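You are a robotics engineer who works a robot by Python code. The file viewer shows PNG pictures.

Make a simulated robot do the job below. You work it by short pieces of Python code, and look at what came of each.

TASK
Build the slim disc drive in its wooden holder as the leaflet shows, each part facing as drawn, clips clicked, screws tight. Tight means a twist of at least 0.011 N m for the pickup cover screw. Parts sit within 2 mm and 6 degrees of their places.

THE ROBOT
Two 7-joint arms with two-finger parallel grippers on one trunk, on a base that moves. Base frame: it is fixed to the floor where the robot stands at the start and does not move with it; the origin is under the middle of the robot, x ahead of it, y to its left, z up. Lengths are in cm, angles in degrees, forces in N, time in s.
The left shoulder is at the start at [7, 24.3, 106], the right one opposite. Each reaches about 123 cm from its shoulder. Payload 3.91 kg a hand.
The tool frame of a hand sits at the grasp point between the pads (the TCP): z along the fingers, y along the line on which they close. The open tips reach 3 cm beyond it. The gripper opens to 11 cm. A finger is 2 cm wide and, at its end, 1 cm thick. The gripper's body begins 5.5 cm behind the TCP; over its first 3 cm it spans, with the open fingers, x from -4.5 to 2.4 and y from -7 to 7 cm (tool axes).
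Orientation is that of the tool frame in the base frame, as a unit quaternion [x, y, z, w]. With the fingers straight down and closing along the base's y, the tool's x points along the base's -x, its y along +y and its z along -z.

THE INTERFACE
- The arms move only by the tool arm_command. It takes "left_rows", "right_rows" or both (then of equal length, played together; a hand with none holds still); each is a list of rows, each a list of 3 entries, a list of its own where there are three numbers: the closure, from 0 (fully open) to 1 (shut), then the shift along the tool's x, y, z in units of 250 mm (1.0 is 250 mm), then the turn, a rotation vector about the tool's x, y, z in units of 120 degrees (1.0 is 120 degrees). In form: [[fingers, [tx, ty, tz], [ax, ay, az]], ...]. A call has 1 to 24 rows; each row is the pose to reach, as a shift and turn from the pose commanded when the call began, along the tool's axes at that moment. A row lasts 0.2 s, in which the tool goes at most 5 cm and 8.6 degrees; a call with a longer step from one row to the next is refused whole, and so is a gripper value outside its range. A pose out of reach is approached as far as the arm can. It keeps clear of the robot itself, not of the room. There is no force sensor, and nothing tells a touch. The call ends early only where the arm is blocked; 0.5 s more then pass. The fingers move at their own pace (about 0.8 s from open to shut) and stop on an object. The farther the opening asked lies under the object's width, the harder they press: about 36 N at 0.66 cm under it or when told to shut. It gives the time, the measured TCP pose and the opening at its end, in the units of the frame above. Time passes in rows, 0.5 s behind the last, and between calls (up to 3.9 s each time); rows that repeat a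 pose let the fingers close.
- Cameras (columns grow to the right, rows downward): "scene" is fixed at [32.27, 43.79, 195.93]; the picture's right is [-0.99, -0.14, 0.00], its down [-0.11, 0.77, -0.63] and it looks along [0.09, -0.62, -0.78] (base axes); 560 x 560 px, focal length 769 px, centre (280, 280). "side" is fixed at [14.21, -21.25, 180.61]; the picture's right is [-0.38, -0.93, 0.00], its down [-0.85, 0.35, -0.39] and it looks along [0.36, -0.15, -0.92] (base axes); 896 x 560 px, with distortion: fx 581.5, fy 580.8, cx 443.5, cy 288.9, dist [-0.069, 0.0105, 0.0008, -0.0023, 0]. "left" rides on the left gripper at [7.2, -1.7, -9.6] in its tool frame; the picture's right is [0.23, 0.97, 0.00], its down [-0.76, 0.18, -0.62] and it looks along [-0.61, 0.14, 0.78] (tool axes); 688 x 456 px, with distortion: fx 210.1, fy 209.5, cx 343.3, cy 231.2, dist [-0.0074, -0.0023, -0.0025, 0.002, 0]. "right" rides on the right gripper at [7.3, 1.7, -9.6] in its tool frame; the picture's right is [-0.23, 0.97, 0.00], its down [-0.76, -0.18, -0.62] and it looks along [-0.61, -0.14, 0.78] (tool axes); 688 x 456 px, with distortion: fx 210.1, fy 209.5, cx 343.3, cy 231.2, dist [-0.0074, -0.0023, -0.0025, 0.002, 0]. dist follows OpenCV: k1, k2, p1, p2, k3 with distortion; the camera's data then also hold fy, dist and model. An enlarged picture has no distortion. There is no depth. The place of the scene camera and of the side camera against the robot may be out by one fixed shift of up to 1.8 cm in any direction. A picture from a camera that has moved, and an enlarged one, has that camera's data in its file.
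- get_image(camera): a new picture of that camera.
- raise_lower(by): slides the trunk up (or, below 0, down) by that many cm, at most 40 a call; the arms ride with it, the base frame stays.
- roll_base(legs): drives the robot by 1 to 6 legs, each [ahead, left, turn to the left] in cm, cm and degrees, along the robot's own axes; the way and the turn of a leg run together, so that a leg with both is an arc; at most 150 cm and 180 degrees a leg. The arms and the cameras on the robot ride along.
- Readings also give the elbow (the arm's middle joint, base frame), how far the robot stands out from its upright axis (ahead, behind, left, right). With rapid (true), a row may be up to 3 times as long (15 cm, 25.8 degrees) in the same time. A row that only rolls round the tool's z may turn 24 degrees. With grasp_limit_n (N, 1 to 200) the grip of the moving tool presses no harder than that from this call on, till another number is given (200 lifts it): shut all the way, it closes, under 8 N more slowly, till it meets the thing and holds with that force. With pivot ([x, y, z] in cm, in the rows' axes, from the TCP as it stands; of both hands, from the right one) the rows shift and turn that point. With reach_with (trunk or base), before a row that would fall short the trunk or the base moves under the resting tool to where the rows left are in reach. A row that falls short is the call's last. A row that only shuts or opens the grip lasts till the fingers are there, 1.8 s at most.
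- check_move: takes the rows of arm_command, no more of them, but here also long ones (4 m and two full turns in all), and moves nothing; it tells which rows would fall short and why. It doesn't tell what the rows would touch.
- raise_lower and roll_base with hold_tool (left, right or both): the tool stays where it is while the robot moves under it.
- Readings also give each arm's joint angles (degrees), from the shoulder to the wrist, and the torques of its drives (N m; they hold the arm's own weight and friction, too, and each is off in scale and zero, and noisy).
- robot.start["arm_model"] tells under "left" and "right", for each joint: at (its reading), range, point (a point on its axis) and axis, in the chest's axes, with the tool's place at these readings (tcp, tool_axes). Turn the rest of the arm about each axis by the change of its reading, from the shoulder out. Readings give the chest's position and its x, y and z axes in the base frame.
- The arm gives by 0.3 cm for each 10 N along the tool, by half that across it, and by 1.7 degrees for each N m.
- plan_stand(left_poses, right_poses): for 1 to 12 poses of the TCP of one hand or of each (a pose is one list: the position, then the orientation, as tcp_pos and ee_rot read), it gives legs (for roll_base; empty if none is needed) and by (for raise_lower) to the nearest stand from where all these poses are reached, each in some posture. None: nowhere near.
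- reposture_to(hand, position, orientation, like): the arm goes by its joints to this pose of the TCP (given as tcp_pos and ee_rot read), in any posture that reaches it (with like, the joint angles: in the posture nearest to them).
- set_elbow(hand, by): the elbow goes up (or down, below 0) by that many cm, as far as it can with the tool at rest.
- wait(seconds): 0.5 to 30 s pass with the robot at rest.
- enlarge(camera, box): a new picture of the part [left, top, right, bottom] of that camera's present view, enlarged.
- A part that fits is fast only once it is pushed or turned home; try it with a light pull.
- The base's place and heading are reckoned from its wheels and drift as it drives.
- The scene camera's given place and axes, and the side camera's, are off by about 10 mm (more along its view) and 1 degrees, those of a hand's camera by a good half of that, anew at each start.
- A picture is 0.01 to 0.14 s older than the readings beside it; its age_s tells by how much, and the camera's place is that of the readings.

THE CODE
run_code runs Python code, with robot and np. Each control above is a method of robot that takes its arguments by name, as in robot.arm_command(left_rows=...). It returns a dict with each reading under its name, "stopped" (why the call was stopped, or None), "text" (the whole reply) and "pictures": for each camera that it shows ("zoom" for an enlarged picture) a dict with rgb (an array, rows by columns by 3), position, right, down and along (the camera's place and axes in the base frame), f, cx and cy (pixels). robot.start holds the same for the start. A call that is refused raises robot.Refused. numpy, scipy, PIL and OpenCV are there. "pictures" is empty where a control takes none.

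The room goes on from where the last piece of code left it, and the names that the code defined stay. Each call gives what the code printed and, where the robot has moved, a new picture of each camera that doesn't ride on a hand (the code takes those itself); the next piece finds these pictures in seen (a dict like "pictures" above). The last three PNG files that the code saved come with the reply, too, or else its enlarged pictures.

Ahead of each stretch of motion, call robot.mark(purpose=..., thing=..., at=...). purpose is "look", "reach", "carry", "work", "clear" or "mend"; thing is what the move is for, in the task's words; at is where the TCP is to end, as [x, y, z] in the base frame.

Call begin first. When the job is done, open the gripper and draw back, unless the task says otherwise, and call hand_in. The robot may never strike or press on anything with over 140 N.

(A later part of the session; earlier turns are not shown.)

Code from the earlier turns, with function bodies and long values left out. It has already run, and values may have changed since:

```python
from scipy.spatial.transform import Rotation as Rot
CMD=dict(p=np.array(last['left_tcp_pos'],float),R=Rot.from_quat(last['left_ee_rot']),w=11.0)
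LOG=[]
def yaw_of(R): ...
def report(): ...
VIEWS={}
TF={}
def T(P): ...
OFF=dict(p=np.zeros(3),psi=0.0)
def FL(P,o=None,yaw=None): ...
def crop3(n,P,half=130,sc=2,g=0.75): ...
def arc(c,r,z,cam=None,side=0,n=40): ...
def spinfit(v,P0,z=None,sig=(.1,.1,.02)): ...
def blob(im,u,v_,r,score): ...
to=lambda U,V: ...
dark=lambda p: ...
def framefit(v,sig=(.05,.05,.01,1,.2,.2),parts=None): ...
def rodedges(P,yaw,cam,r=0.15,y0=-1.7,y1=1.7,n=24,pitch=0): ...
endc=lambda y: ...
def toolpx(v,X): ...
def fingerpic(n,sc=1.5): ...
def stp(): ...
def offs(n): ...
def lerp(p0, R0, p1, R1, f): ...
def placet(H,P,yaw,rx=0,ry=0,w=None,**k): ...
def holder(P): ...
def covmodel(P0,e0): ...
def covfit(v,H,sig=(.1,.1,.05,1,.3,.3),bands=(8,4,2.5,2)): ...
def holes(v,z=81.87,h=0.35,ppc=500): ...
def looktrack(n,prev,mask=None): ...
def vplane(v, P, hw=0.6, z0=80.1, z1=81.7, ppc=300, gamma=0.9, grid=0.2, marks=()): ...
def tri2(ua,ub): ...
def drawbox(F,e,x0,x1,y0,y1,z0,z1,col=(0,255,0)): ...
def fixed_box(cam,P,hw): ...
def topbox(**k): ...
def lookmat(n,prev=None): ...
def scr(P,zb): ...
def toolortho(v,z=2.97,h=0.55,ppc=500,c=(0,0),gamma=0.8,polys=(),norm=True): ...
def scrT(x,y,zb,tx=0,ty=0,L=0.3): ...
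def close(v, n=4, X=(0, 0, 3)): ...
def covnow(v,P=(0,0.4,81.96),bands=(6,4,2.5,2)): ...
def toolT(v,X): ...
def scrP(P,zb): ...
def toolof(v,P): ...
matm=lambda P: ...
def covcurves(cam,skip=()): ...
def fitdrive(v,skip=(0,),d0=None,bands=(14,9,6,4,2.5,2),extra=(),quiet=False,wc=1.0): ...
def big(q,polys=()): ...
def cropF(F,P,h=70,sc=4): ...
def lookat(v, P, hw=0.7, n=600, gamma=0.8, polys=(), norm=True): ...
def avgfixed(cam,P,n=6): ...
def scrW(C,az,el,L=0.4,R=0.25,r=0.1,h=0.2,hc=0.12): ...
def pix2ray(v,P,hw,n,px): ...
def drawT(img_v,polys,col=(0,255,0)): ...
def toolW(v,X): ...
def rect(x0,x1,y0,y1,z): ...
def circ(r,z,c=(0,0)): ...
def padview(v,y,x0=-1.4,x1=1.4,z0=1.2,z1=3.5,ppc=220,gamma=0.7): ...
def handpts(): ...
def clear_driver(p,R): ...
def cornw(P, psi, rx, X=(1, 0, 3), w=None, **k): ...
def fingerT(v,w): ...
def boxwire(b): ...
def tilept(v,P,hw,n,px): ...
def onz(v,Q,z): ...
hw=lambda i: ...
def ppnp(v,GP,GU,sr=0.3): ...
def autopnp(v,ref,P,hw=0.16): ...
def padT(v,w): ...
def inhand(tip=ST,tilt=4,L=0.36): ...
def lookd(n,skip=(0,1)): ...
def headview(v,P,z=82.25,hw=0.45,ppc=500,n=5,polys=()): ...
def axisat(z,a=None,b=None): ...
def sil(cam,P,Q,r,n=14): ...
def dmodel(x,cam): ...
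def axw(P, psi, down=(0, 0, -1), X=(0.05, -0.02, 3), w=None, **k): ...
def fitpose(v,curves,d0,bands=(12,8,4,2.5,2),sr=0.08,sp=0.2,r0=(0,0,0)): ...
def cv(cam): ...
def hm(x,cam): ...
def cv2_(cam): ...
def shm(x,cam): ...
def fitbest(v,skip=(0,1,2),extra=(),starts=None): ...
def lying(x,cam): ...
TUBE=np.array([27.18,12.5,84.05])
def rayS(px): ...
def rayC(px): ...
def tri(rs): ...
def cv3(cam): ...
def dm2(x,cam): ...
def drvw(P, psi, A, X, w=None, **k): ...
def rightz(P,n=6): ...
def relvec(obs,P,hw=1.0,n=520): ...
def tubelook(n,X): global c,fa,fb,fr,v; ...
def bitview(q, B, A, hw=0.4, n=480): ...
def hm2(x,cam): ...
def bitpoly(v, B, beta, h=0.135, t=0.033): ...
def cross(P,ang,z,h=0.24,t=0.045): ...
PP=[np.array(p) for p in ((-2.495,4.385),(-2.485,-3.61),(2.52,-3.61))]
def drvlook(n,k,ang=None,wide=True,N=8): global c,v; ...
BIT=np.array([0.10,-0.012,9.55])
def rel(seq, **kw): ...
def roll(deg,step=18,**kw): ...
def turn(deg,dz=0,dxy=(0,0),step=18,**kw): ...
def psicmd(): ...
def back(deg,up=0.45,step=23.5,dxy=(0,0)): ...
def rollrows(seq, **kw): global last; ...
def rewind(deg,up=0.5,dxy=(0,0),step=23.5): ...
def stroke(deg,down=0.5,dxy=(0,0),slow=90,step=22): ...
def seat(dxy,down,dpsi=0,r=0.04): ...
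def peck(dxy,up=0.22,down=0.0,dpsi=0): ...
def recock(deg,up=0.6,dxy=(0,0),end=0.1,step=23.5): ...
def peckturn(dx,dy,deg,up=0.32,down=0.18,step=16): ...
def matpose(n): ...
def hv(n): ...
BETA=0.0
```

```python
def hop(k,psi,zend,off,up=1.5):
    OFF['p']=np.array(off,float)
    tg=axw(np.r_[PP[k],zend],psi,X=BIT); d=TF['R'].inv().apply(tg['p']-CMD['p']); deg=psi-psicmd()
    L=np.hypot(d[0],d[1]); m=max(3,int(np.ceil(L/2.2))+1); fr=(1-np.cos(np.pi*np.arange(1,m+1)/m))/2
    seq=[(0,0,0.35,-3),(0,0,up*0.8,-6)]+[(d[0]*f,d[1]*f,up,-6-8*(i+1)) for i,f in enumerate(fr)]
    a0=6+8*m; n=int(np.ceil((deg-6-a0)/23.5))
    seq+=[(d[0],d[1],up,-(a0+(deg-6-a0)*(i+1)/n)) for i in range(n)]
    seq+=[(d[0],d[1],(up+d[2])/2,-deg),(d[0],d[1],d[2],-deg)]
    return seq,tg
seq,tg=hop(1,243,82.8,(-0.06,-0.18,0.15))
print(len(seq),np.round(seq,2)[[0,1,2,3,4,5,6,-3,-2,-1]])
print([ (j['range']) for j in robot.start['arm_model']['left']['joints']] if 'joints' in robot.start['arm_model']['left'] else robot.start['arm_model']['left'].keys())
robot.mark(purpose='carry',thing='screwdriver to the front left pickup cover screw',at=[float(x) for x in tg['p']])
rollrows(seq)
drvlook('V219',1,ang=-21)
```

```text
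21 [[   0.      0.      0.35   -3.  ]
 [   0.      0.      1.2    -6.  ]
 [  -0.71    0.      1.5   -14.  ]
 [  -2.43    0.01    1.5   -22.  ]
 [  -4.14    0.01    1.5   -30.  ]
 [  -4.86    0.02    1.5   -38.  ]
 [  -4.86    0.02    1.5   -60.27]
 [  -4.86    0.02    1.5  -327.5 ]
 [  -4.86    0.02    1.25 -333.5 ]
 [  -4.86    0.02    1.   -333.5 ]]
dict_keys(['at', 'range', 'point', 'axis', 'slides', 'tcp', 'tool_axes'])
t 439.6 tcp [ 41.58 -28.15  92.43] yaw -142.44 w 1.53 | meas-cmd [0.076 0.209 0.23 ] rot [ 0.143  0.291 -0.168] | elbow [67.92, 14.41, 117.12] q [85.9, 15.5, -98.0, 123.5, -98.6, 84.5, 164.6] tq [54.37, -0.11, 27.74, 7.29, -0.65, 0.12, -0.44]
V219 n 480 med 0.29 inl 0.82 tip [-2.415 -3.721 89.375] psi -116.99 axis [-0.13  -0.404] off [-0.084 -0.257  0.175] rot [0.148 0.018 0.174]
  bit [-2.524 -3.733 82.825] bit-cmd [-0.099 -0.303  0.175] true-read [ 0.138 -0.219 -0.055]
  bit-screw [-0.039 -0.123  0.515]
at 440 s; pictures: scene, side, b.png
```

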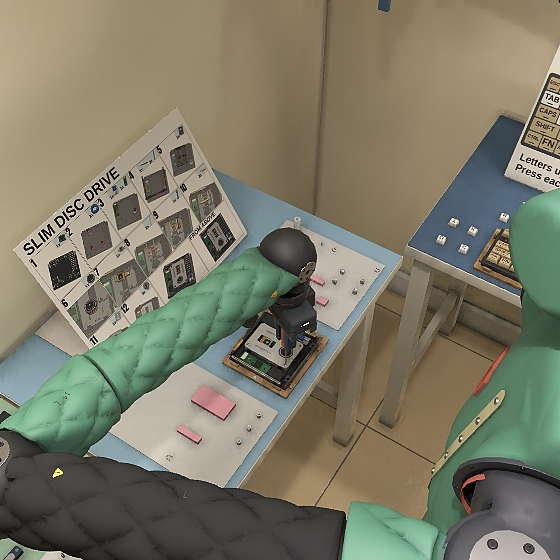

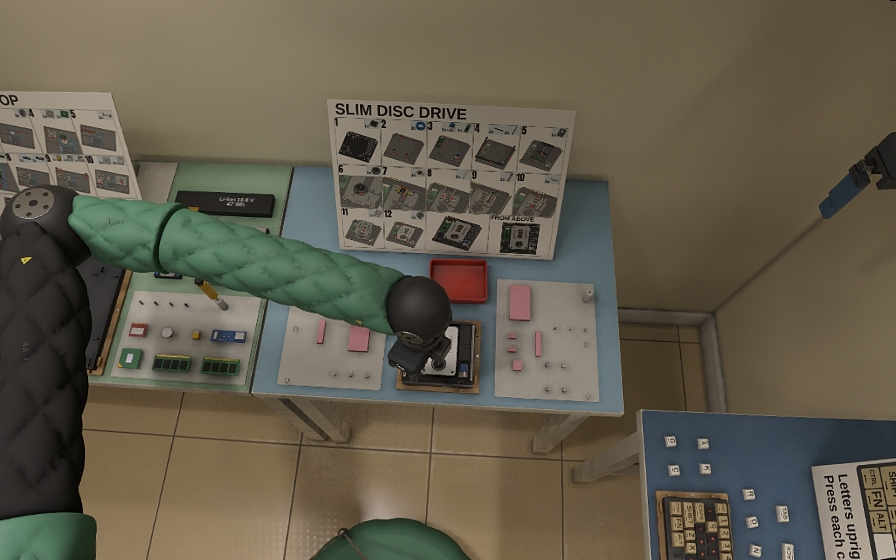

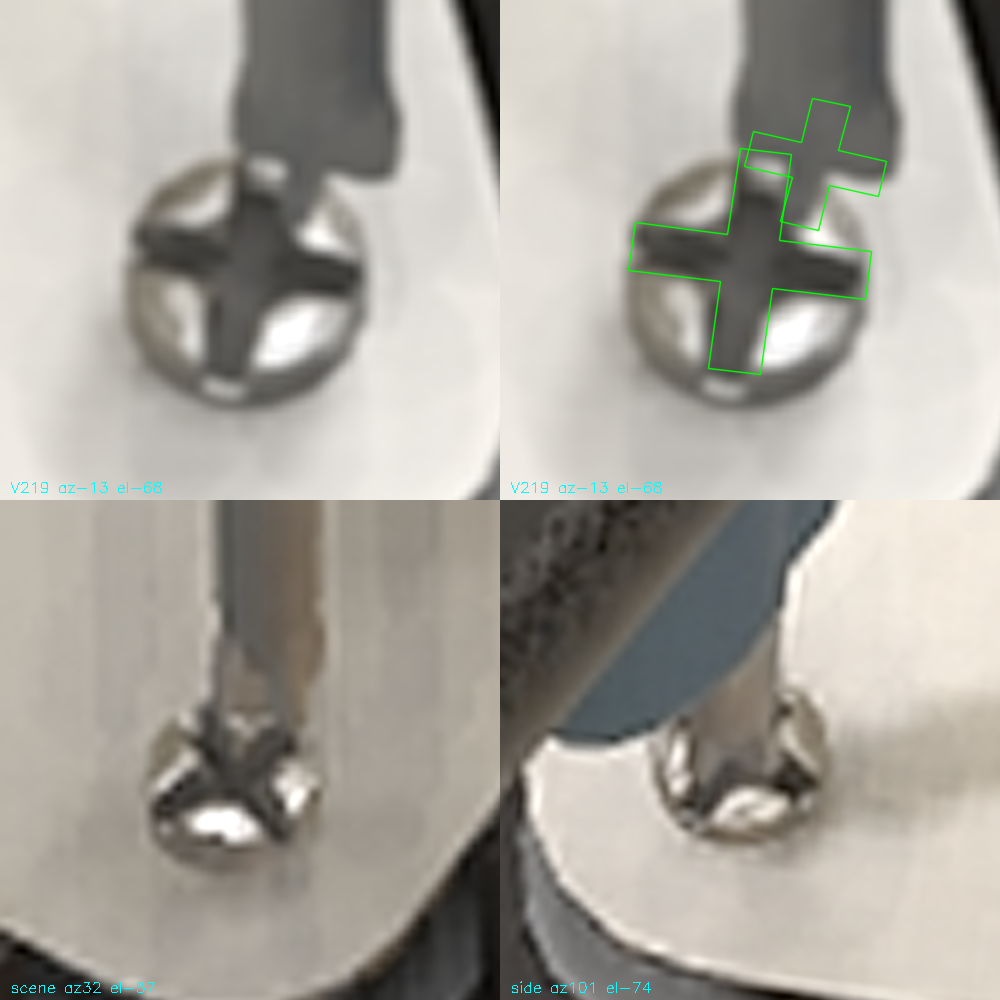

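```python
print(robot.start['arm_model']['left']['range'])
robot.mark(purpose='work',thing='front left pickup cover screw: drive it tight with the screwdriver',at=[float(x) for x in CMD['p']+np.array([0,0,-0.7])])
rollrows([(0.04,0.11,-0.15,-5),(0.04,0.11,-0.38,-5)])
drvlook('V220',1,ang=-21)
```

```text
[[-66.0, 170.0], [-23.0, 147.0], [-147.0, 147.0], [2.0, 144.0], [-164.0, 164.0], [-115.0, 115.0], [-172.0, 172.0]]
t 440.3 tcp [ 41.55 -28.16  92.01] yaw -137.55 w 1.53 | meas-cmd [-0.036  0.282  0.19 ] rot [ 0.237  0.339 -0.273] | elbow [67.56, 14.52, 116.39] q [85.3, 15.5, -98.0, 123.2, -99.0, 84.7, 169.4] tq [52.87, -1.71, 27.38, 7.3, -0.36, 0.26, -0.33]
V220 n 493 med 0.27 inl 0.84 tip [-2.432 -3.572 88.936] psi -111.96 axis [-0.143 -0.468] off [-0.141 -0.217  0.116] rot [0.094 0.023 0.317]
  bit [-2.545 -3.599 82.386] bit-cmd [-0.158 -0.27   0.116] true-read [ 0.102 -0.043 -0.074]
  bit-screw [-0.06   0.011  0.076]
at 440 s; pictures: scene, side, b.png
```

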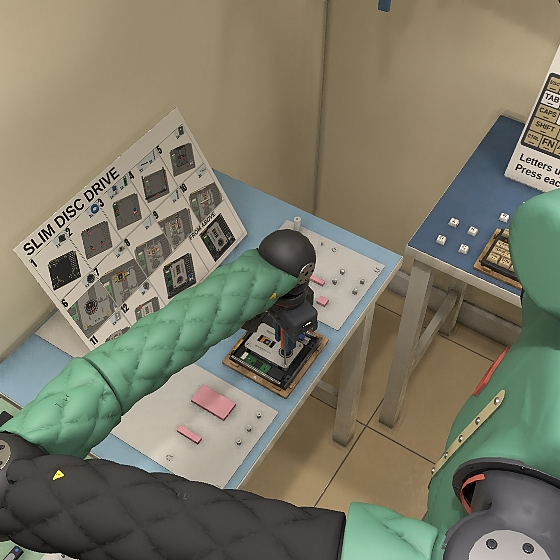

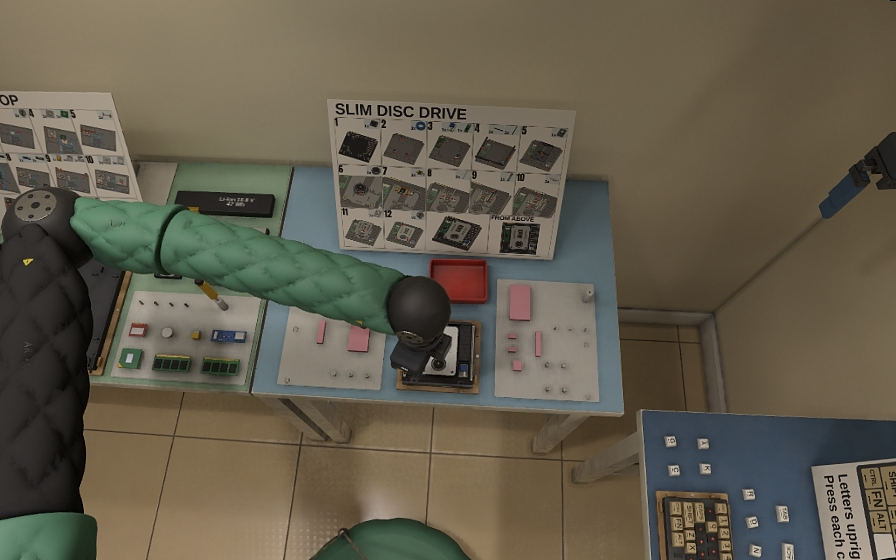

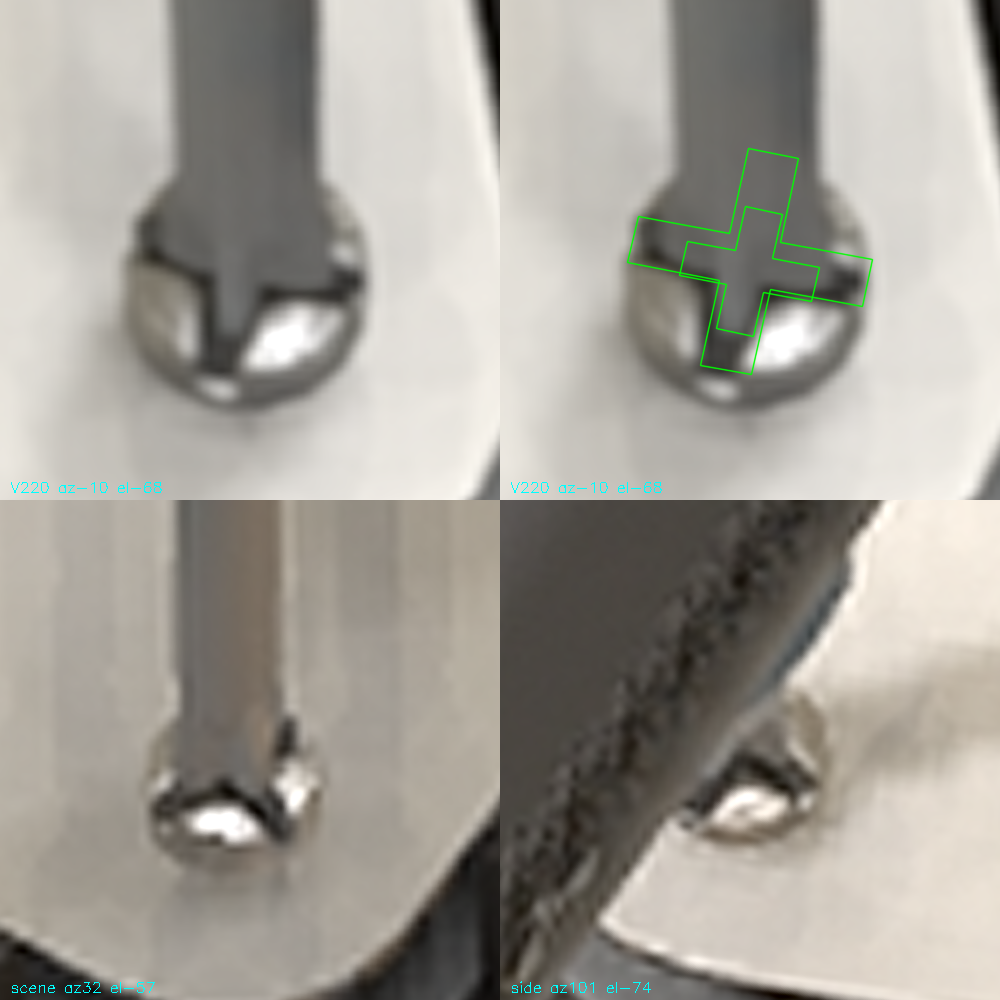

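```python
def stroke2(deg,down,dxy=(0,0),step=23):
    a=[6.0,20.0]
    n=int(np.ceil((deg-8-20)/step)); a+=list(np.linspace(20,deg-8,n+1)[1:])+[deg]
    rollrows([(dxy[0],dxy[1],0,0)]*(np.hypot(*dxy)>0.015)+[(dxy[0],dxy[1],-down*0.55,0)]*(down>0.2)+[(dxy[0],dxy[1],-down,x) for x in a])
stroke2(337,0.40,(0.05,0.0))
drvlook('V221',1,ang=(psicmd()+2))
print(psicmd())
```

```text
Traceback (most recent call last):
  File "code360", line 6, in <module>
    stroke2(337,0.40,(0.05,0.0))
    ~~~~~~~^^^^^^^^^^^^^^^^^^^^^
  File "code360", line 5, in stroke2
    rollrows([(dxy[0],dxy[1],0,0)]*(np.hypot(*dxy)>0.015)+[(dxy[0],dxy[1],-down*0.55,0)]*(down>0.2)+[(dxy[0],dxy[1],-down,x) for x in a])
             ~~~~~~~~~~~~~~~~~~~~~^^~~~~~~~~~~~~~~~~~~~~~
TypeError: can't multiply sequence by non-int of type 'numpy.bool'
at 440 s; pictures: none, as the robot has not moved
```

```python
def stroke2(deg,down,dxy=(0,0),step=23):
    a=[6.0,20.0]
    n=int(np.ceil((deg-8-20)/step)); a+=list(np.linspace(20,deg-8,n+1)[1:])+[deg]
    rollrows([(dxy[0],dxy[1],0,0)]*int(np.hypot(*dxy)>0.015)+[(dxy[0],dxy[1],-down*0.55,0)]*int(down>0.2)+[(dxy[0],dxy[1],-down,x) for x in a])
stroke2(337,0.40,(0.05,0.0))
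drvlook('V221',1,ang=(psicmd()+2))
print(psicmd())
```

```text
t 444.5 tcp [ 41.3  -28.49  91.6 ] yaw -114.24 w 1.53 | meas-cmd [-0.265 -0.002  0.18 ] rot [-0.243  0.798  0.033] | elbow [67.77, 12.06, 126.16] q [96.6, 12.9, -108.2, 123.1, -93.6, 71.7, -166.3] tq [53.08, 1.02, 25.69, 2.44, -0.92, 1.38, -0.09]
V221 n 412 med 0.24 inl 0.78 tip [-2.11  -3.675 88.515] psi -89.16 axis [ 0.451 -0.738] off [ 0.13  -0.32   0.095] rot [ 0.148  0.062 -0.193]
  bit [-2.159 -3.773 81.965] bit-cmd [ 0.181 -0.404  0.095] true-read [-0.014 -0.05  -0.086]
  bit-screw [ 0.326 -0.163 -0.345]
-88.99999999999999
at 445 s; pictures: scene, side, b.png
```

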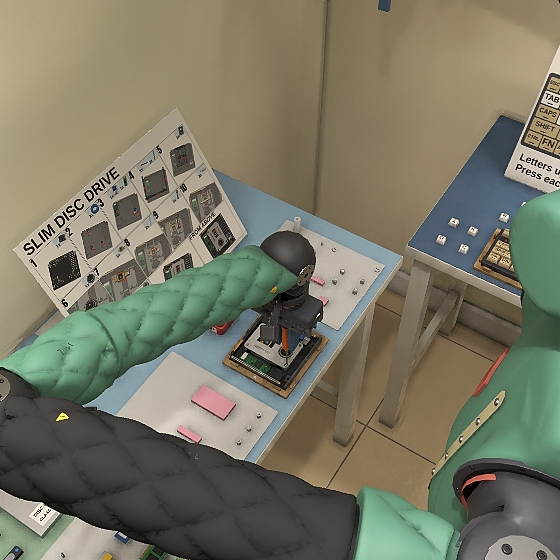

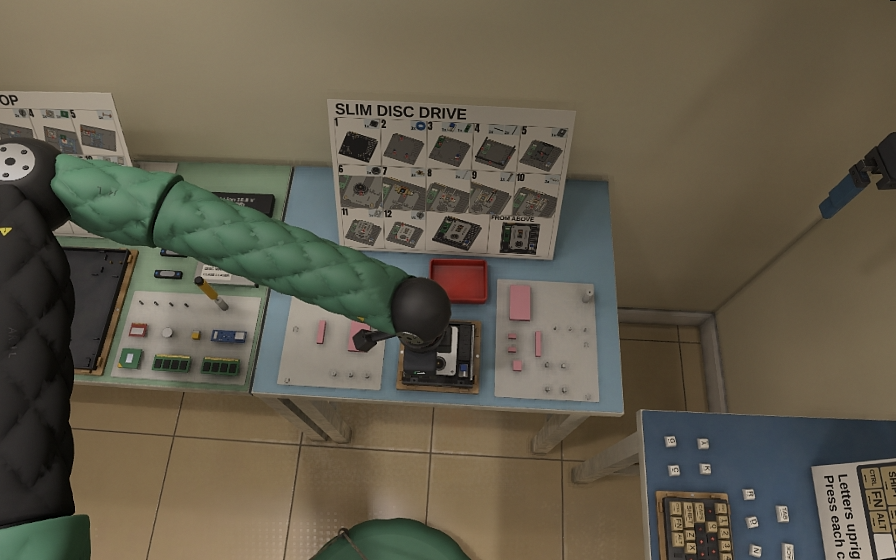

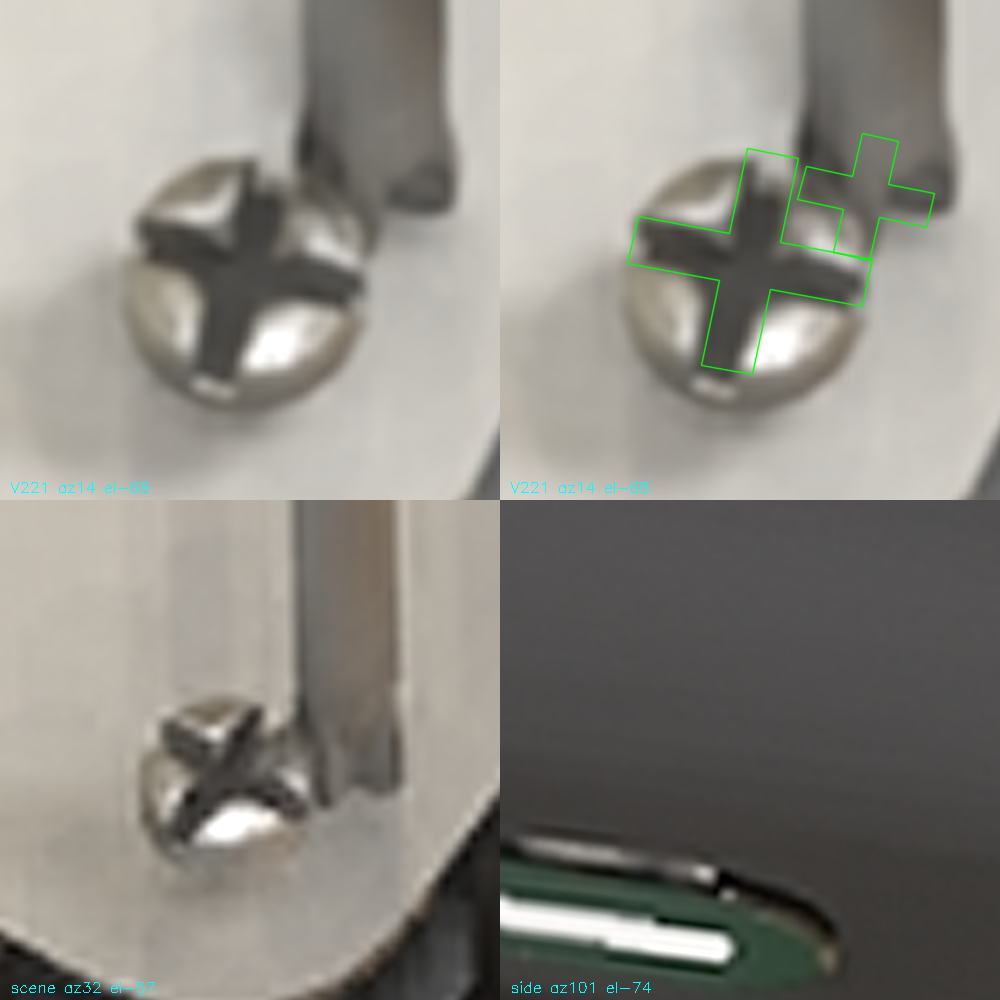

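```python
for p,R,w,r in LOG[-30:]:
    Rm=Rot.from_quat(r['left_ee_rot'])
    e=np.degrees((Rm*R.inv()).as_rotvec())
    bm=T(np.array(r['left_tcp_pos'])+Rm.apply(BIT)); bc=T(p+R.apply(BIT))
    print(r['t'],'psi %6.1f'%((yaw_of(R)-TF['yaw']+100)%360-100),'cmdtcp',np.round(T(p),2),'cmdbit',np.round(bc,2),'read bit',np.round(bm,2),'el %.1f'%r['left_elbow'][2],'q',r['left_joint angles'])
print([ (k,np.round(toolT(VIEWS[k],BIT),3), round((yaw_of(VIEWS[k]['cmd'][1])-TF['yaw']+100)%360-100)) for k in list(VIEWS)[-26:]])
```

```text
382.9 psi  179.0 cmdtcp [ 2.62 -3.63 91.98] cmdbit [ 2.61 -3.53 82.43] read bit [ 2.62 -3.58 82.78] el 111.8 q [79.3, 10.3, -93.2, 119.5, -102.0, 90.5, 101.8]
383.6 psi  179.0 cmdtcp [ 2.59 -3.5  91.51] cmdbit [ 2.58 -3.4  81.96] read bit [ 2.56 -3.49 82.45] el 111.5 q [79.1, 10.4, -93.4, 119.3, -102.2, 90.3, 101.6]
384.4 psi  179.0 cmdtcp [ 2.55 -3.43 91.51] cmdbit [ 2.54 -3.33 81.96] read bit [ 2.54 -3.5  82.37] el 111.6 q [79.0, 10.5, -93.3, 119.3, -102.2, 90.2, 101.4]
386.2 psi   89.0 cmdtcp [ 2.55 -3.43 91.51] cmdbit [ 2.65 -3.42 81.96] read bit [ 2.48 -3.59 82.31] el 116.2 q [84.4, 9.9, -97.9, 119.4, -99.7, 84.9, 12.3]
387.9 psi   -1.0 cmdtcp [ 2.55 -3.43 91.36] cmdbit [ 2.56 -3.53 81.81] read bit [ 2.47 -3.59 82.3 ] el 120.0 q [88.9, 9.1, -101.8, 119.0, -97.1, 79.9, -77.1]
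389.3 psi  -83.0 cmdtcp [ 2.55 -3.43 91.36] cmdbit [ 2.45 -3.45 81.81] read bit [ 2.36 -3.57 82.3 ] el 122.7 q [91.6, 8.6, -104.1, 119.2, -95.9, 76.8, -158.7]
393.0 psi  245.0 cmdtcp [ 2.55 -3.43 91.86] cmdbit [ 2.45 -3.4  82.31] read bit [ 2.31 -3.46 82.68] el 108.4 q [75.7, 10.6, -90.0, 119.3, -103.9, 94.4, 166.4]
397.1 psi  -83.0 cmdtcp [ 2.59 -3.45 91.36] cmdbit [ 2.49 -3.47 81.81] read bit [ 2.39 -3.58 82.34] el 123.8 q [92.2, 8.2, -104.6, 119.0, -95.5, 76.4, -158.5]
400.6 psi  221.0 cmdtcp [ 2.59 -3.45 91.78] cmdbit [ 2.51 -3.38 82.23] read bit [ 2.54 -3.5  82.34] el 111.2 q [78.7, 10.4, -93.0, 119.4, -102.7, 90.9, 143.4]
402.7 psi  111.0 cmdtcp [ 2.61 -3.45 91.32] cmdbit [ 2.7  -3.4  81.77] read bit [ 2.55 -3.45 82.32] el 117.4 q [85.9, 9.6, -98.8, 119.0, -98.3, 83.8, 34.6]
405.1 psi  -89.0 cmdtcp [ 2.61 -3.45 91.32] cmdbit [ 2.51 -3.46 81.77] read bit [ 2.51 -3.72 82.25] el 123.9 q [92.7, 7.9, -105.5, 118.8, -95.0, 75.3, -164.7]
409.1 psi  188.0 cmdtcp [ 2.61 -3.45 91.87] cmdbit [ 2.59 -3.35 82.32] read bit [ 2.57 -3.45 82.42] el 112.5 q [79.5, 10.3, -94.4, 118.9, -102.3, 89.6, 110.1]
410.6 psi  190.5 cmdtcp [ 2.63 -3.5  91.61] cmdbit [ 2.6  -3.4  82.06] read bit [ 2.5  -3.31 82.42] el 112.1 q [79.2, 10.4, -94.3, 119.2, -103.0, 89.5, 112.9]
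411.4 psi  190.5 cmdtcp [ 2.62 -3.55 91.56] cmdbit [ 2.59 -3.46 82.01] read bit [ 2.53 -3.34 82.41] el 112.3 q [79.1, 10.5, -94.2, 119.2, -102.9, 89.4, 112.8]
414.1 psi   50.5 cmdtcp [ 2.59 -3.56 91.38] cmdbit [ 2.68 -3.62 81.83] read bit [ 2.56 -3.59 82.06] el 120.0 q [87.8, 9.3, -101.5, 119.3, -98.4, 80.5, -25.5]
416.3 psi  -88.5 cmdtcp [ 2.59 -3.56 91.35] cmdbit [ 2.49 -3.58 81.8 ] read bit [ 2.47 -3.45 82.12] el 124.3 q [93.4, 8.0, -106.0, 119.1, -95.0, 74.3, -164.3]
419.6 psi  181.5 cmdtcp [ 2.59 -3.56 91.45] cmdbit [ 2.58 -3.46 81.9 ] read bit [ 2.48 -3.51 82.3 ] el 114.1 q [81.0, 10.1, -96.0, 118.9, -101.5, 87.6, 104.2]
421.6 psi  121.5 cmdtcp [ 2.54 -3.45 91.27] cmdbit [ 2.62 -3.39 81.72] read bit [ 2.54 -3.39 82.29] el 117.5 q [85.2, 9.9, -99.1, 119.1, -99.4, 83.2, 45.2]
422.4 psi  121.5 cmdtcp [ 2.52 -3.48 91.32] cmdbit [ 2.6  -3.42 81.77] read bit [ 2.41 -3.47 82.23] el 117.3 q [85.1, 10.0, -99.2, 119.3, -99.7, 83.2, 45.4]
424.1 psi   51.5 cmdtcp [ 2.52 -3.48 91.22] cmdbit [ 2.61 -3.54 81.67] read bit [ 2.38 -3.53 82.21] el 120.5 q [88.4, 9.3, -102.3, 119.1, -98.2, 79.4, -24.3]
425.4 psi  -18.5 cmdtcp [ 2.52 -3.48 91.22] cmdbit [ 2.5  -3.58 81.67] read bit [ 2.3  -3.58 82.21] el 123.2 q [92.0, 8.6, -104.7, 119.4, -96.1, 75.9, -94.0]
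426.8 psi  -91.5 cmdtcp [ 2.52 -3.48 91.22] cmdbit [ 2.42 -3.49 81.67] read bit [ 2.3  -3.42 82.14] el 125.2 q [94.4, 7.8, -106.5, 119.1, -94.3, 73.9, -166.6]
429.6 psi   88.5 cmdtcp [ 2.52 -3.48 91.34] cmdbit [ 2.62 -3.47 81.79] read bit [ 2.63 -3.49 82.05] el 120.1 q [89.0, 9.2, -101.7, 119.3, -97.2, 80.0, 12.7]
430.8 psi   48.5 cmdtcp [ 2.52 -3.48 91.2 ] cmdbit [ 2.61 -3.54 81.65] read bit [ 2.61 -3.57 82.05] el 121.2 q [90.3, 8.9, -102.7, 119.2, -96.4, 78.7, -27.0]
431.7 psi   18.5 cmdtcp [ 2.52 -3.48 91.2 ] cmdbit [ 2.57 -3.57 81.65] read bit [ 2.57 -3.59 82.05] el 122.6 q [91.7, 8.5, -103.9, 119.2, -95.7, 77.3, -56.7]
432.9 psi  -31.5 cmdtcp [ 2.52 -3.48 91.2 ] cmdbit [ 2.48 -3.57 81.65] read bit [ 2.51 -3.62 82.04] el 124.2 q [93.6, 8.2, -105.1, 119.3, -94.3, 75.3, -106.6]
434.3 psi  -90.5 cmdtcp [ 2.52 -3.48 91.2 ] cmdbit [ 2.42 -3.49 81.65] read bit [ 2.47 -3.56 82.  ] el 125.1 q [95.5, 7.8, -106.1, 119.4, -93.1, 73.7, -165.4]
439.6 psi  243.0 cmdtcp [-2.33 -3.46 92.2 ] cmdbit [-2.42 -3.43 82.65] read bit [-2.65 -3.5  82.88] el 117.1 q [85.9, 15.5, -98.0, 123.5, -98.6, 84.5, 164.6]
440.3 psi  248.0 cmdtcp [-2.29 -3.35 91.82] cmdbit [-2.39 -3.33 82.27] read bit [-2.64 -3.55 82.46] el 116.4 q [85.3, 15.5, -98.0, 123.2, -99.0, 84.7, 169.4]
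444.5 psi  -89.0 cmdtcp [-2.24 -3.35 91.42] cmdbit [-2.34 -3.37 81.87] read bit [-2.13 -3.71 82.05] el 126.2 q [96.6, 12.9, -108.2, 123.1, -93.6, 71.7, -166.3]
[('V196', array([ 2.505, -3.618, 82.215]), -83), ('V197', array([ 2.444, -3.58 , 82.564]), 245), ('V198', array([ 2.494, -3.609, 82.321]), -83), ('V199', array([ 2.464, -3.638, 82.289]), 221), ('V200', array([ 2.507, -3.586, 82.292]), 111), ('V201', array([ 2.528, -3.684, 82.281]), -89), ('V202', array([ 2.483, -3.506, 82.36 ]), 188), ('V203', array([ 2.515, -3.547, 82.261]), 191), ('V204', array([ 2.54 , -3.583, 82.264]), 191), ('V205', array([ 2.531, -3.628, 82.154]), 51), ('V206', array([ 2.488, -3.597, 82.104]), -88), ('V207', array([ 2.551, -3.707, 82.232]), 182), ('V208', array([ 2.562, -3.57 , 82.2  ]), 122), ('V209', array([ 2.528, -3.596, 82.094]), 122), ('V210', array([ 2.525, -3.624, 82.094]), 52), ('V211', array([ 2.509, -3.606, 82.032]), -18), ('V212', array([ 2.494, -3.598, 82.065]), -91), ('V213', array([ 2.53 , -3.617, 82.047]), 89), ('V214', array([ 2.539, -3.632, 82.093]), 49), ('V215', array([ 2.515, -3.63 , 82.046]), 19), ('V216', array([ 2.501, -3.63 , 82.041]), -31), ('V217', array([ 2.499, -3.604, 82.026]), -90), ('V218', array([ 2.499, -3.605, 82.025]), -90), ('V219', array([-2.524, -3.733, 82.825]), 243), ('V220', array([-2.545, -3.599, 82.386]), 248), ('V221', array([-2.159, -3.773, 81.965]), -89)]
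at 445 s; pictures: none, as the robot has not moved
```

```python
rowsd=[]
for k in [k for k in VIEWS if k[0]=='V' and k[1:].isdigit() and int(k[1:])>=190]:
    q=VIEWS[k]
    try:
        b=toolT(q,BIT); ct=T(q['cmd'][0]); psi=(yaw_of(q['cmd'][1])-TF['yaw']+100)%360-100
        ax=TF['R'].inv().apply(q['tR'].apply([0,0,1.])); axr=TF['R'].inv().apply(q['R'].apply([0,0,1.]))
        cb=T(q['cmd'][0]+q['cmd'][1].apply(BIT))
        rb=T(q['tcp']+q['R'].apply(BIT))
        print(k,'psi %6.1f'%psi,'bit-cmdTCP',np.round(b[:2]-ct[:2],3),'bit-cmdbit',np.round(b-cb,3),'z %.2f'%b[2],'tilt',np.round(np.degrees(ax[:2]),2),'read tilt',np.round(np.degrees(axr[:2]),2),'readbit-cmdbit',np.round(rb-cb,2))
        rowsd.append((k,psi,*(b-cb),*np.degrees(ax[:2]),*(b[:2]-ct[:2])))
    except Exception as e: print(k,e)
```

```text
V190 psi  210.0 bit-cmdTCP [-0.148  0.062] bit-cmdbit [-0.088 -0.018  0.25 ] z 85.01 tilt [ 0.   -0.26] read tilt [ 0.   -0.26] readbit-cmdbit [-0.09 -0.02  0.25]
V191 psi  179.0 bit-cmdTCP [-0.071 -0.132] bit-cmdbit [-0.061 -0.233  0.215] z 82.64 tilt [0.13 0.02] read tilt [ 0.16 -0.2 ] readbit-cmdbit [ 0.01 -0.06  0.35]
V192 psi  179.0 bit-cmdTCP [-0.03  -0.176] bit-cmdbit [-0.02  -0.276  0.404] z 82.36 tilt [ 0.15 -0.04] read tilt [ 0.16 -0.2 ] readbit-cmdbit [-0.01 -0.09  0.49]
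V193 psi  179.0 bit-cmdTCP [-0.052 -0.186] bit-cmdbit [-0.042 -0.286  0.406] z 82.37 tilt [ 0.24 -0.11] read tilt [ 0.3  -0.29] readbit-cmdbit [ 0.   -0.17  0.41]
V194 psi   89.0 bit-cmdTCP [-0.047 -0.183] bit-cmdbit [-0.148 -0.193  0.231] z 82.19 tilt [-0.15  0.26] read tilt [-0.1   0.06] readbit-cmdbit [-0.17 -0.17  0.35]
V195 psi   -1.0 bit-cmdTCP [-0.026 -0.167] bit-cmdbit [-0.037 -0.067  0.361] z 82.17 tilt [-0.19 -0.09] read tilt [-0.09 -0.14] readbit-cmdbit [-0.09 -0.06  0.49]
V196 psi  -83.0 bit-cmdTCP [-0.041 -0.188] bit-cmdbit [ 0.056 -0.164  0.405] z 82.21 tilt [ 0.04 -0.25] read tilt [ 0.15 -0.21] readbit-cmdbit [-0.09 -0.11  0.49]
V197 psi  245.0 bit-cmdTCP [-0.103 -0.149] bit-cmdbit [-0.007 -0.181  0.254] z 82.56 tilt [-0.11 -0.22] read tilt [ 0.   -0.32] readbit-cmdbit [-0.15 -0.06  0.37]
V198 psi  -83.0 bit-cmdTCP [-0.093 -0.163] bit-cmdbit [ 0.005 -0.139  0.511] z 82.32 tilt [-0.24 -0.21] read tilt [-0.11 -0.2 ] readbit-cmdbit [-0.1  -0.11  0.53]
V199 psi  221.0 bit-cmdTCP [-0.123 -0.193] bit-cmdbit [-0.048 -0.261  0.059] z 82.29 tilt [0.05 0.14] read tilt [0. 0.] readbit-cmdbit [ 0.03 -0.12  0.11]
V200 psi  111.0 bit-cmdTCP [-0.105 -0.14 ] bit-cmdbit [-0.194 -0.188  0.522] z 82.29 tilt [-0.33 -0.16] read tilt [-0.38 -0.34] readbit-cmdbit [-0.15 -0.05  0.55]
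V201 psi  -89.0 bit-cmdTCP [-0.083 -0.239] bit-cmdbit [ 0.016 -0.225  0.511] z 82.28 tilt [-0.32 -0.52] read tilt [-0.3  -0.49] readbit-cmdbit [-0.01 -0.26  0.48]
V202 psi  188.0 bit-cmdTCP [-0.129 -0.061] bit-cmdbit [-0.103 -0.158  0.04 ] z 82.36 tilt [-0.24  0.06] read tilt [-0.33 -0.1 ] readbit-cmdbit [-0.01 -0.1   0.1 ]
V203 psi  190.5 bit-cmdTCP [-0.116 -0.051] bit-cmdbit [-0.086 -0.148  0.201] z 82.26 tilt [0.16 0.28] read tilt [0.22 0.07] readbit-cmdbit [-0.1   0.09  0.36]
V204 psi  190.5 bit-cmdTCP [-0.084 -0.03 ] bit-cmdbit [-0.054 -0.126  0.254] z 82.26 tilt [0.39 0.18] read tilt [ 0.36 -0.  ] readbit-cmdbit [-0.07  0.12  0.4 ]
V205 psi   50.5 bit-cmdTCP [-0.061 -0.067] bit-cmdbit [-0.146 -0.013  0.324] z 82.15 tilt [0.28 0.04] read tilt [ 0.16 -0.02] readbit-cmdbit [-0.12  0.02  0.23]
V206 psi  -88.5 bit-cmdTCP [-0.104 -0.036] bit-cmdbit [-0.004 -0.021  0.304] z 82.10 tilt [ 0.2  -0.29] read tilt [ 0.29 -0.18] readbit-cmdbit [-0.03  0.13  0.32]
V207 psi  181.5 bit-cmdTCP [-0.04  -0.146] bit-cmdbit [-0.026 -0.245  0.332] z 82.23 tilt [-0.11 -0.18] read tilt [-0.14 -0.39] readbit-cmdbit [-0.1  -0.05  0.4 ]
V208 psi  121.5 bit-cmdTCP [ 0.017 -0.121] bit-cmdbit [-0.062 -0.184  0.48 ] z 82.20 tilt [0.11 0.2 ] read tilt [ 0.3  -0.21] readbit-cmdbit [-0.08 -0.    0.57]
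V209 psi  121.5 bit-cmdTCP [ 0.003 -0.114] bit-cmdbit [-0.076 -0.177  0.324] z 82.09 tilt [0.29 0.18] read tilt [0.36 0.01] readbit-cmdbit [-0.2  -0.05  0.46]
V210 psi   51.5 bit-cmdTCP [ 0.001 -0.141] bit-cmdbit [-0.085 -0.089  0.424] z 82.09 tilt [0.32 0.08] read tilt [0.18 0.14] readbit-cmdbit [-0.23  0.01  0.54]
V211 psi  -18.5 bit-cmdTCP [-0.015 -0.124] bit-cmdbit [ 0.005 -0.025  0.362] z 82.03 tilt [0.21 0.15] read tilt [0.34 0.13] readbit-cmdbit [-0.2   0.01  0.54]
V212 psi  -91.5 bit-cmdTCP [-0.03  -0.116] bit-cmdbit [ 0.07  -0.107  0.395] z 82.06 tilt [-0.05 -0.23] read tilt [ 0.03 -0.16] readbit-cmdbit [-0.12  0.07  0.47]
V213 psi   88.5 bit-cmdTCP [ 0.005 -0.135] bit-cmdbit [-0.095 -0.144  0.257] z 82.05 tilt [-0.01  0.26] read tilt [0.06 0.1 ] readbit-cmdbit [ 0.   -0.02  0.26]
V214 psi   48.5 bit-cmdTCP [ 0.014 -0.149] bit-cmdbit [-0.069 -0.092  0.443] z 82.09 tilt [ 0.09 -0.16] read tilt [-0.02 -0.16] readbit-cmdbit [ 0.01 -0.03  0.4 ]
V215 psi   18.5 bit-cmdTCP [-0.009 -0.148] bit-cmdbit [-0.052 -0.057  0.396] z 82.05 tilt [-0.1   0.13] read tilt [-0.15  0.06] readbit-cmdbit [ 0.01 -0.01  0.4 ]
V216 psi  -31.5 bit-cmdTCP [-0.023 -0.148] bit-cmdbit [ 0.019 -0.056  0.391] z 82.04 tilt [ 0.07 -0.14] read tilt [ 0.22 -0.24] readbit-cmdbit [ 0.03 -0.05  0.39]
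V217 psi  -90.5 bit-cmdTCP [-0.026 -0.122] bit-cmdbit [ 0.074 -0.111  0.376] z 82.03 tilt [-0.13 -0.14] read tilt [ 0.04 -0.16] readbit-cmdbit [ 0.05 -0.07  0.35]
V218 psi  -90.5 bit-cmdTCP [-0.026 -0.122] bit-cmdbit [ 0.074 -0.111  0.375] z 82.02 tilt [-0.13 -0.13] read tilt [ 0.04 -0.16] readbit-cmdbit [ 0.05 -0.07  0.35]
V219 psi  243.0 bit-cmdTCP [-0.194 -0.268] bit-cmdbit [-0.099 -0.303  0.175] z 82.83 tilt [-0.13 -0.4 ] read tilt [-0.01 -0.32] readbit-cmdbit [-0.22 -0.07  0.23]
V220 psi  248.0 bit-cmdTCP [-0.255 -0.244] bit-cmdbit [-0.158 -0.27   0.116] z 82.39 tilt [-0.14 -0.47] read tilt [-0.07 -0.41] readbit-cmdbit [-0.25 -0.22  0.19]
V221 psi  -89.0 bit-cmdTCP [ 0.082 -0.418] bit-cmdbit [ 0.181 -0.404  0.095] z 81.96 tilt [ 0.45 -0.74] read tilt [ 0.56 -0.62] readbit-cmdbit [ 0.21 -0.34  0.18]
at 445 s; pictures: none, as the robot has not moved
```

```python
def dto(k,o):
    return (np.r_[PP[k]]+np.array(o,float)-T(CMD['p'])[:2])
d=dto(1,(0.10,0.13)); print(d)
deg=271; n=int(np.ceil((deg-6-14)/23.5))
seq=[(0.06,-0.10,0.35,0),(0.03,-0.1,0.85,-6),(d[0],d[1],0.85,-14)]+[(d[0],d[1],0.85,-(14+(deg-20)*(i+1)/n)) for i in range(n)]+[(d[0],d[1],0.7,-deg),(d[0],d[1],0.56,-deg)]
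robot.mark(purpose='mend',thing='screwdriver bit back onto the front left pickup cover screw',at=[float(x) for x in CMD['p']+TF['R'].apply([d[0],d[1],0.56])])
rollrows(seq)
drvlook('V222',1,ang=2)
```

```text
[-0.145 -0.125]
t 448.1 tcp [ 41.57 -28.21  92.07] yaw -203.32 w 1.53 | meas-cmd [0.057 0.093 0.09 ] rot [-0.066  0.248 -0.043] | elbow [68.02, 13.5, 121.4] q [90.5, 14.6, -102.5, 123.3, -96.9, 79.2, 104.3] tq [51.45, -1.74, 26.52, 7.57, -0.24, 0.19, -0.4]
V222 n 549 med 0.27 inl 0.88 tip [-2.384 -3.651 89.049] psi -178.27 axis [ 0.   -0.08] off [ 0.001 -0.171  0.069] rot [ 0.099 -0.175 -0.223]
  bit [-2.399 -3.56  82.499] bit-cmd [ 0.001 -0.18   0.069] true-read [ 0.101 -0.172 -0.021]
  bit-screw [0.086 0.05  0.189]
at 448 s; pictures: scene, side, b.png
```

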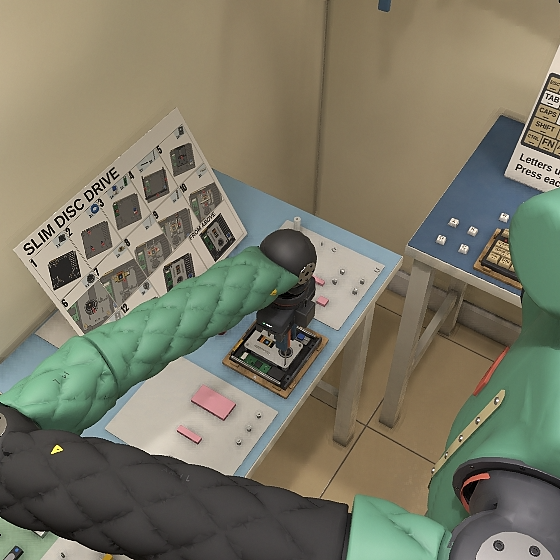

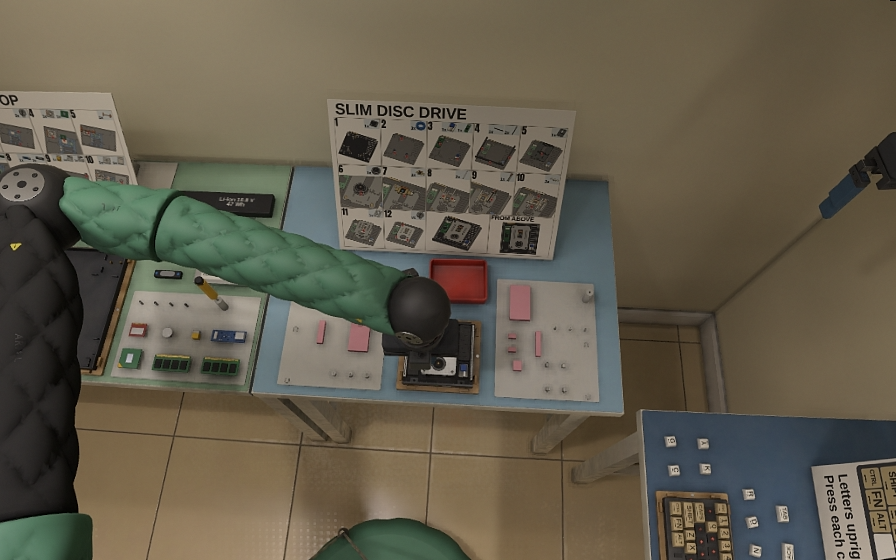

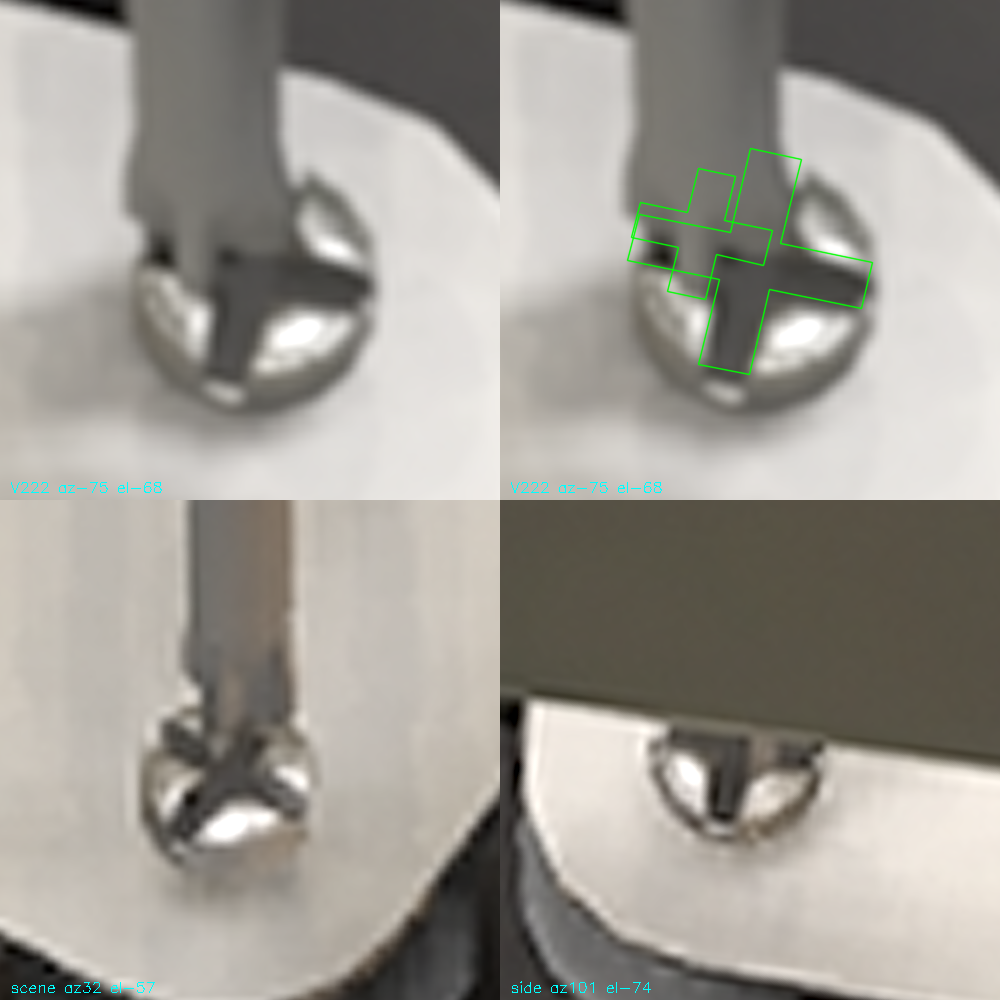

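```python
robot.mark(purpose='work',thing='front left pickup cover screw: drive it tight with the screwdriver',at=[float(x) for x in CMD['p']+np.array([0,0,-0.45])])
rollrows([(-0.09,-0.04,0,0),(-0.09,-0.04,-0.22,0),(-0.09,-0.04,-0.45,0)])
drvlook('V223',1,ang=2)
```

```text
t 448.9 tcp [ 41.52 -28.04  91.98] yaw -203.32 w 1.53 | meas-cmd [0.005 0.165 0.45 ] rot [ 0.046  0.225 -0.043] | elbow [68.09, 13.85, 120.96] q [90.4, 14.7, -102.6, 123.4, -97.0, 79.2, 104.4] tq [49.7, -1.73, 22.74, 5.12, -0.53, -0.01, -0.34]
V223 n 552 med 0.41 inl 0.86 tip [-2.507 -3.743 88.876] psi -178.22 axis [-0.084 -0.138] off [-0.032 -0.223  0.346] rot [ 0.088 -0.135 -0.178]
  bit [-2.532 -3.659 82.325] bit-cmd [-0.042 -0.239  0.345] true-read [ 0.116 -0.145 -0.104]
  bit-screw [-0.047 -0.049  0.015]
at 449 s; pictures: scene, side, b.png
```

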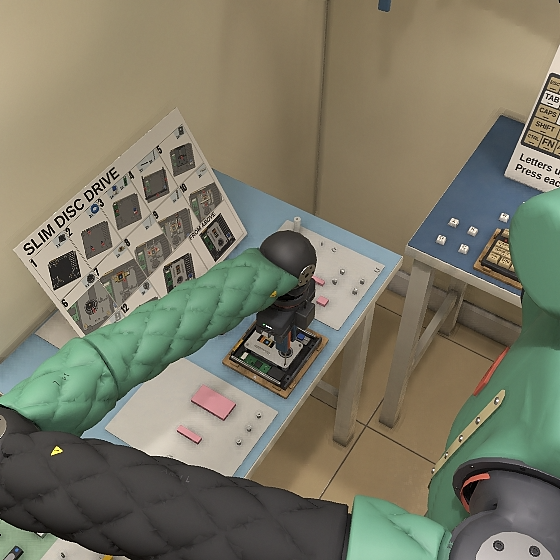

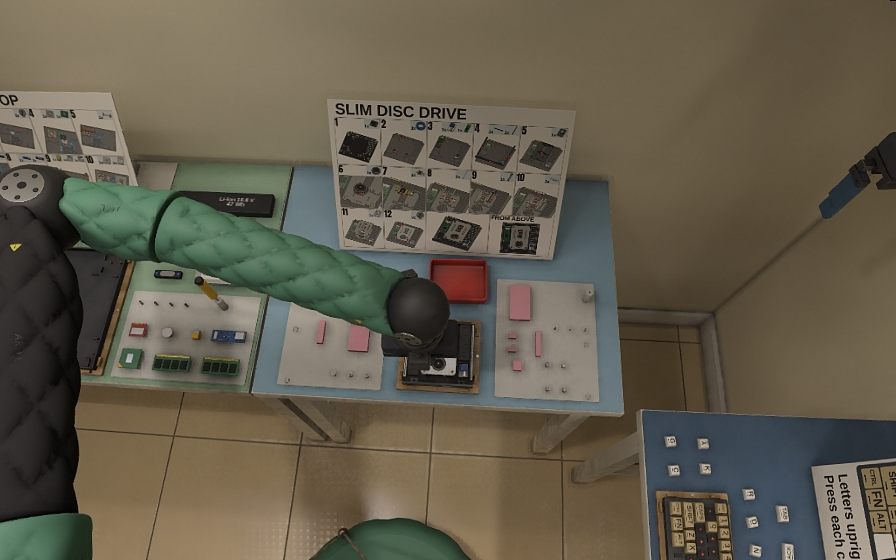

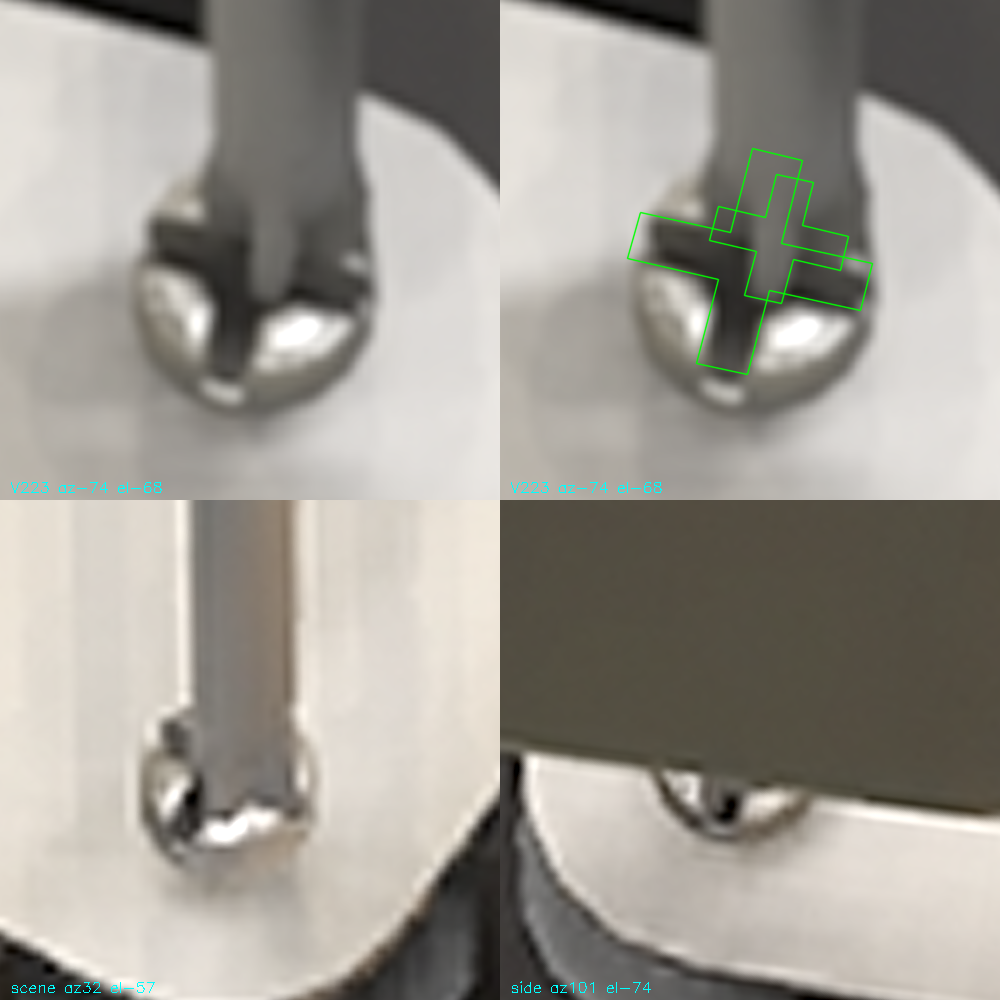

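```python
def peckstroke(dx,dy,deg,up=0.32,down=0.05,step=21,end=None):
    a=[6.0,20.0]; n=int(np.ceil((deg-8-20)/step)); a+=list(np.linspace(20,deg-8,n+1)[1:])+[deg]
    e=np.array([dx,dy]) if end is None else np.array(end,float)
    rows=[(dx*0.3,dy*0.3,up,0),(dx,dy,up,0),(dx,dy,(up-down)*0.3,0)] if up>0 else [(dx,dy,0,0),(dx,dy,-down*0.55,0)]
    for x in a:
        f=min(1,max(0,(x-6)/50)); q=np.array([dx,dy])*(1-f)+e*f
        rows.append((q[0],q[1],-down,x))
    return rows
rollrows(peckstroke(0.04,0.05,272))
drvlook('V224',1,ang=psicmd()+2)
```

```text
t 452.9 tcp [ 41.43 -28.09  91.8 ] yaw -115.32 w 1.53 | meas-cmd [-0.113  0.172  0.32 ] rot [-0.219  0.132 -0.048] | elbow [67.11, 12.0, 127.52] q [98.3, 12.7, -109.3, 123.5, -93.3, 70.5, -166.8] tq [49.75, 1.46, 21.12, 4.4, -0.08, 1.02, -0.27]
V224 n 412 med 0.26 inl 0.79 tip [-2.426 -3.574 88.666] psi -89.96 axis [ 0.19  -0.098] off [ 0.009 -0.104  0.186] rot [0.09  0.038 0.091]
  bit [-2.504 -3.597 82.115] bit-cmd [ 0.031 -0.115  0.185] true-read [ 0.103  0.074 -0.134]
  bit-screw [-0.019  0.013 -0.195]
at 453 s; pictures: scene, side, b.png
```

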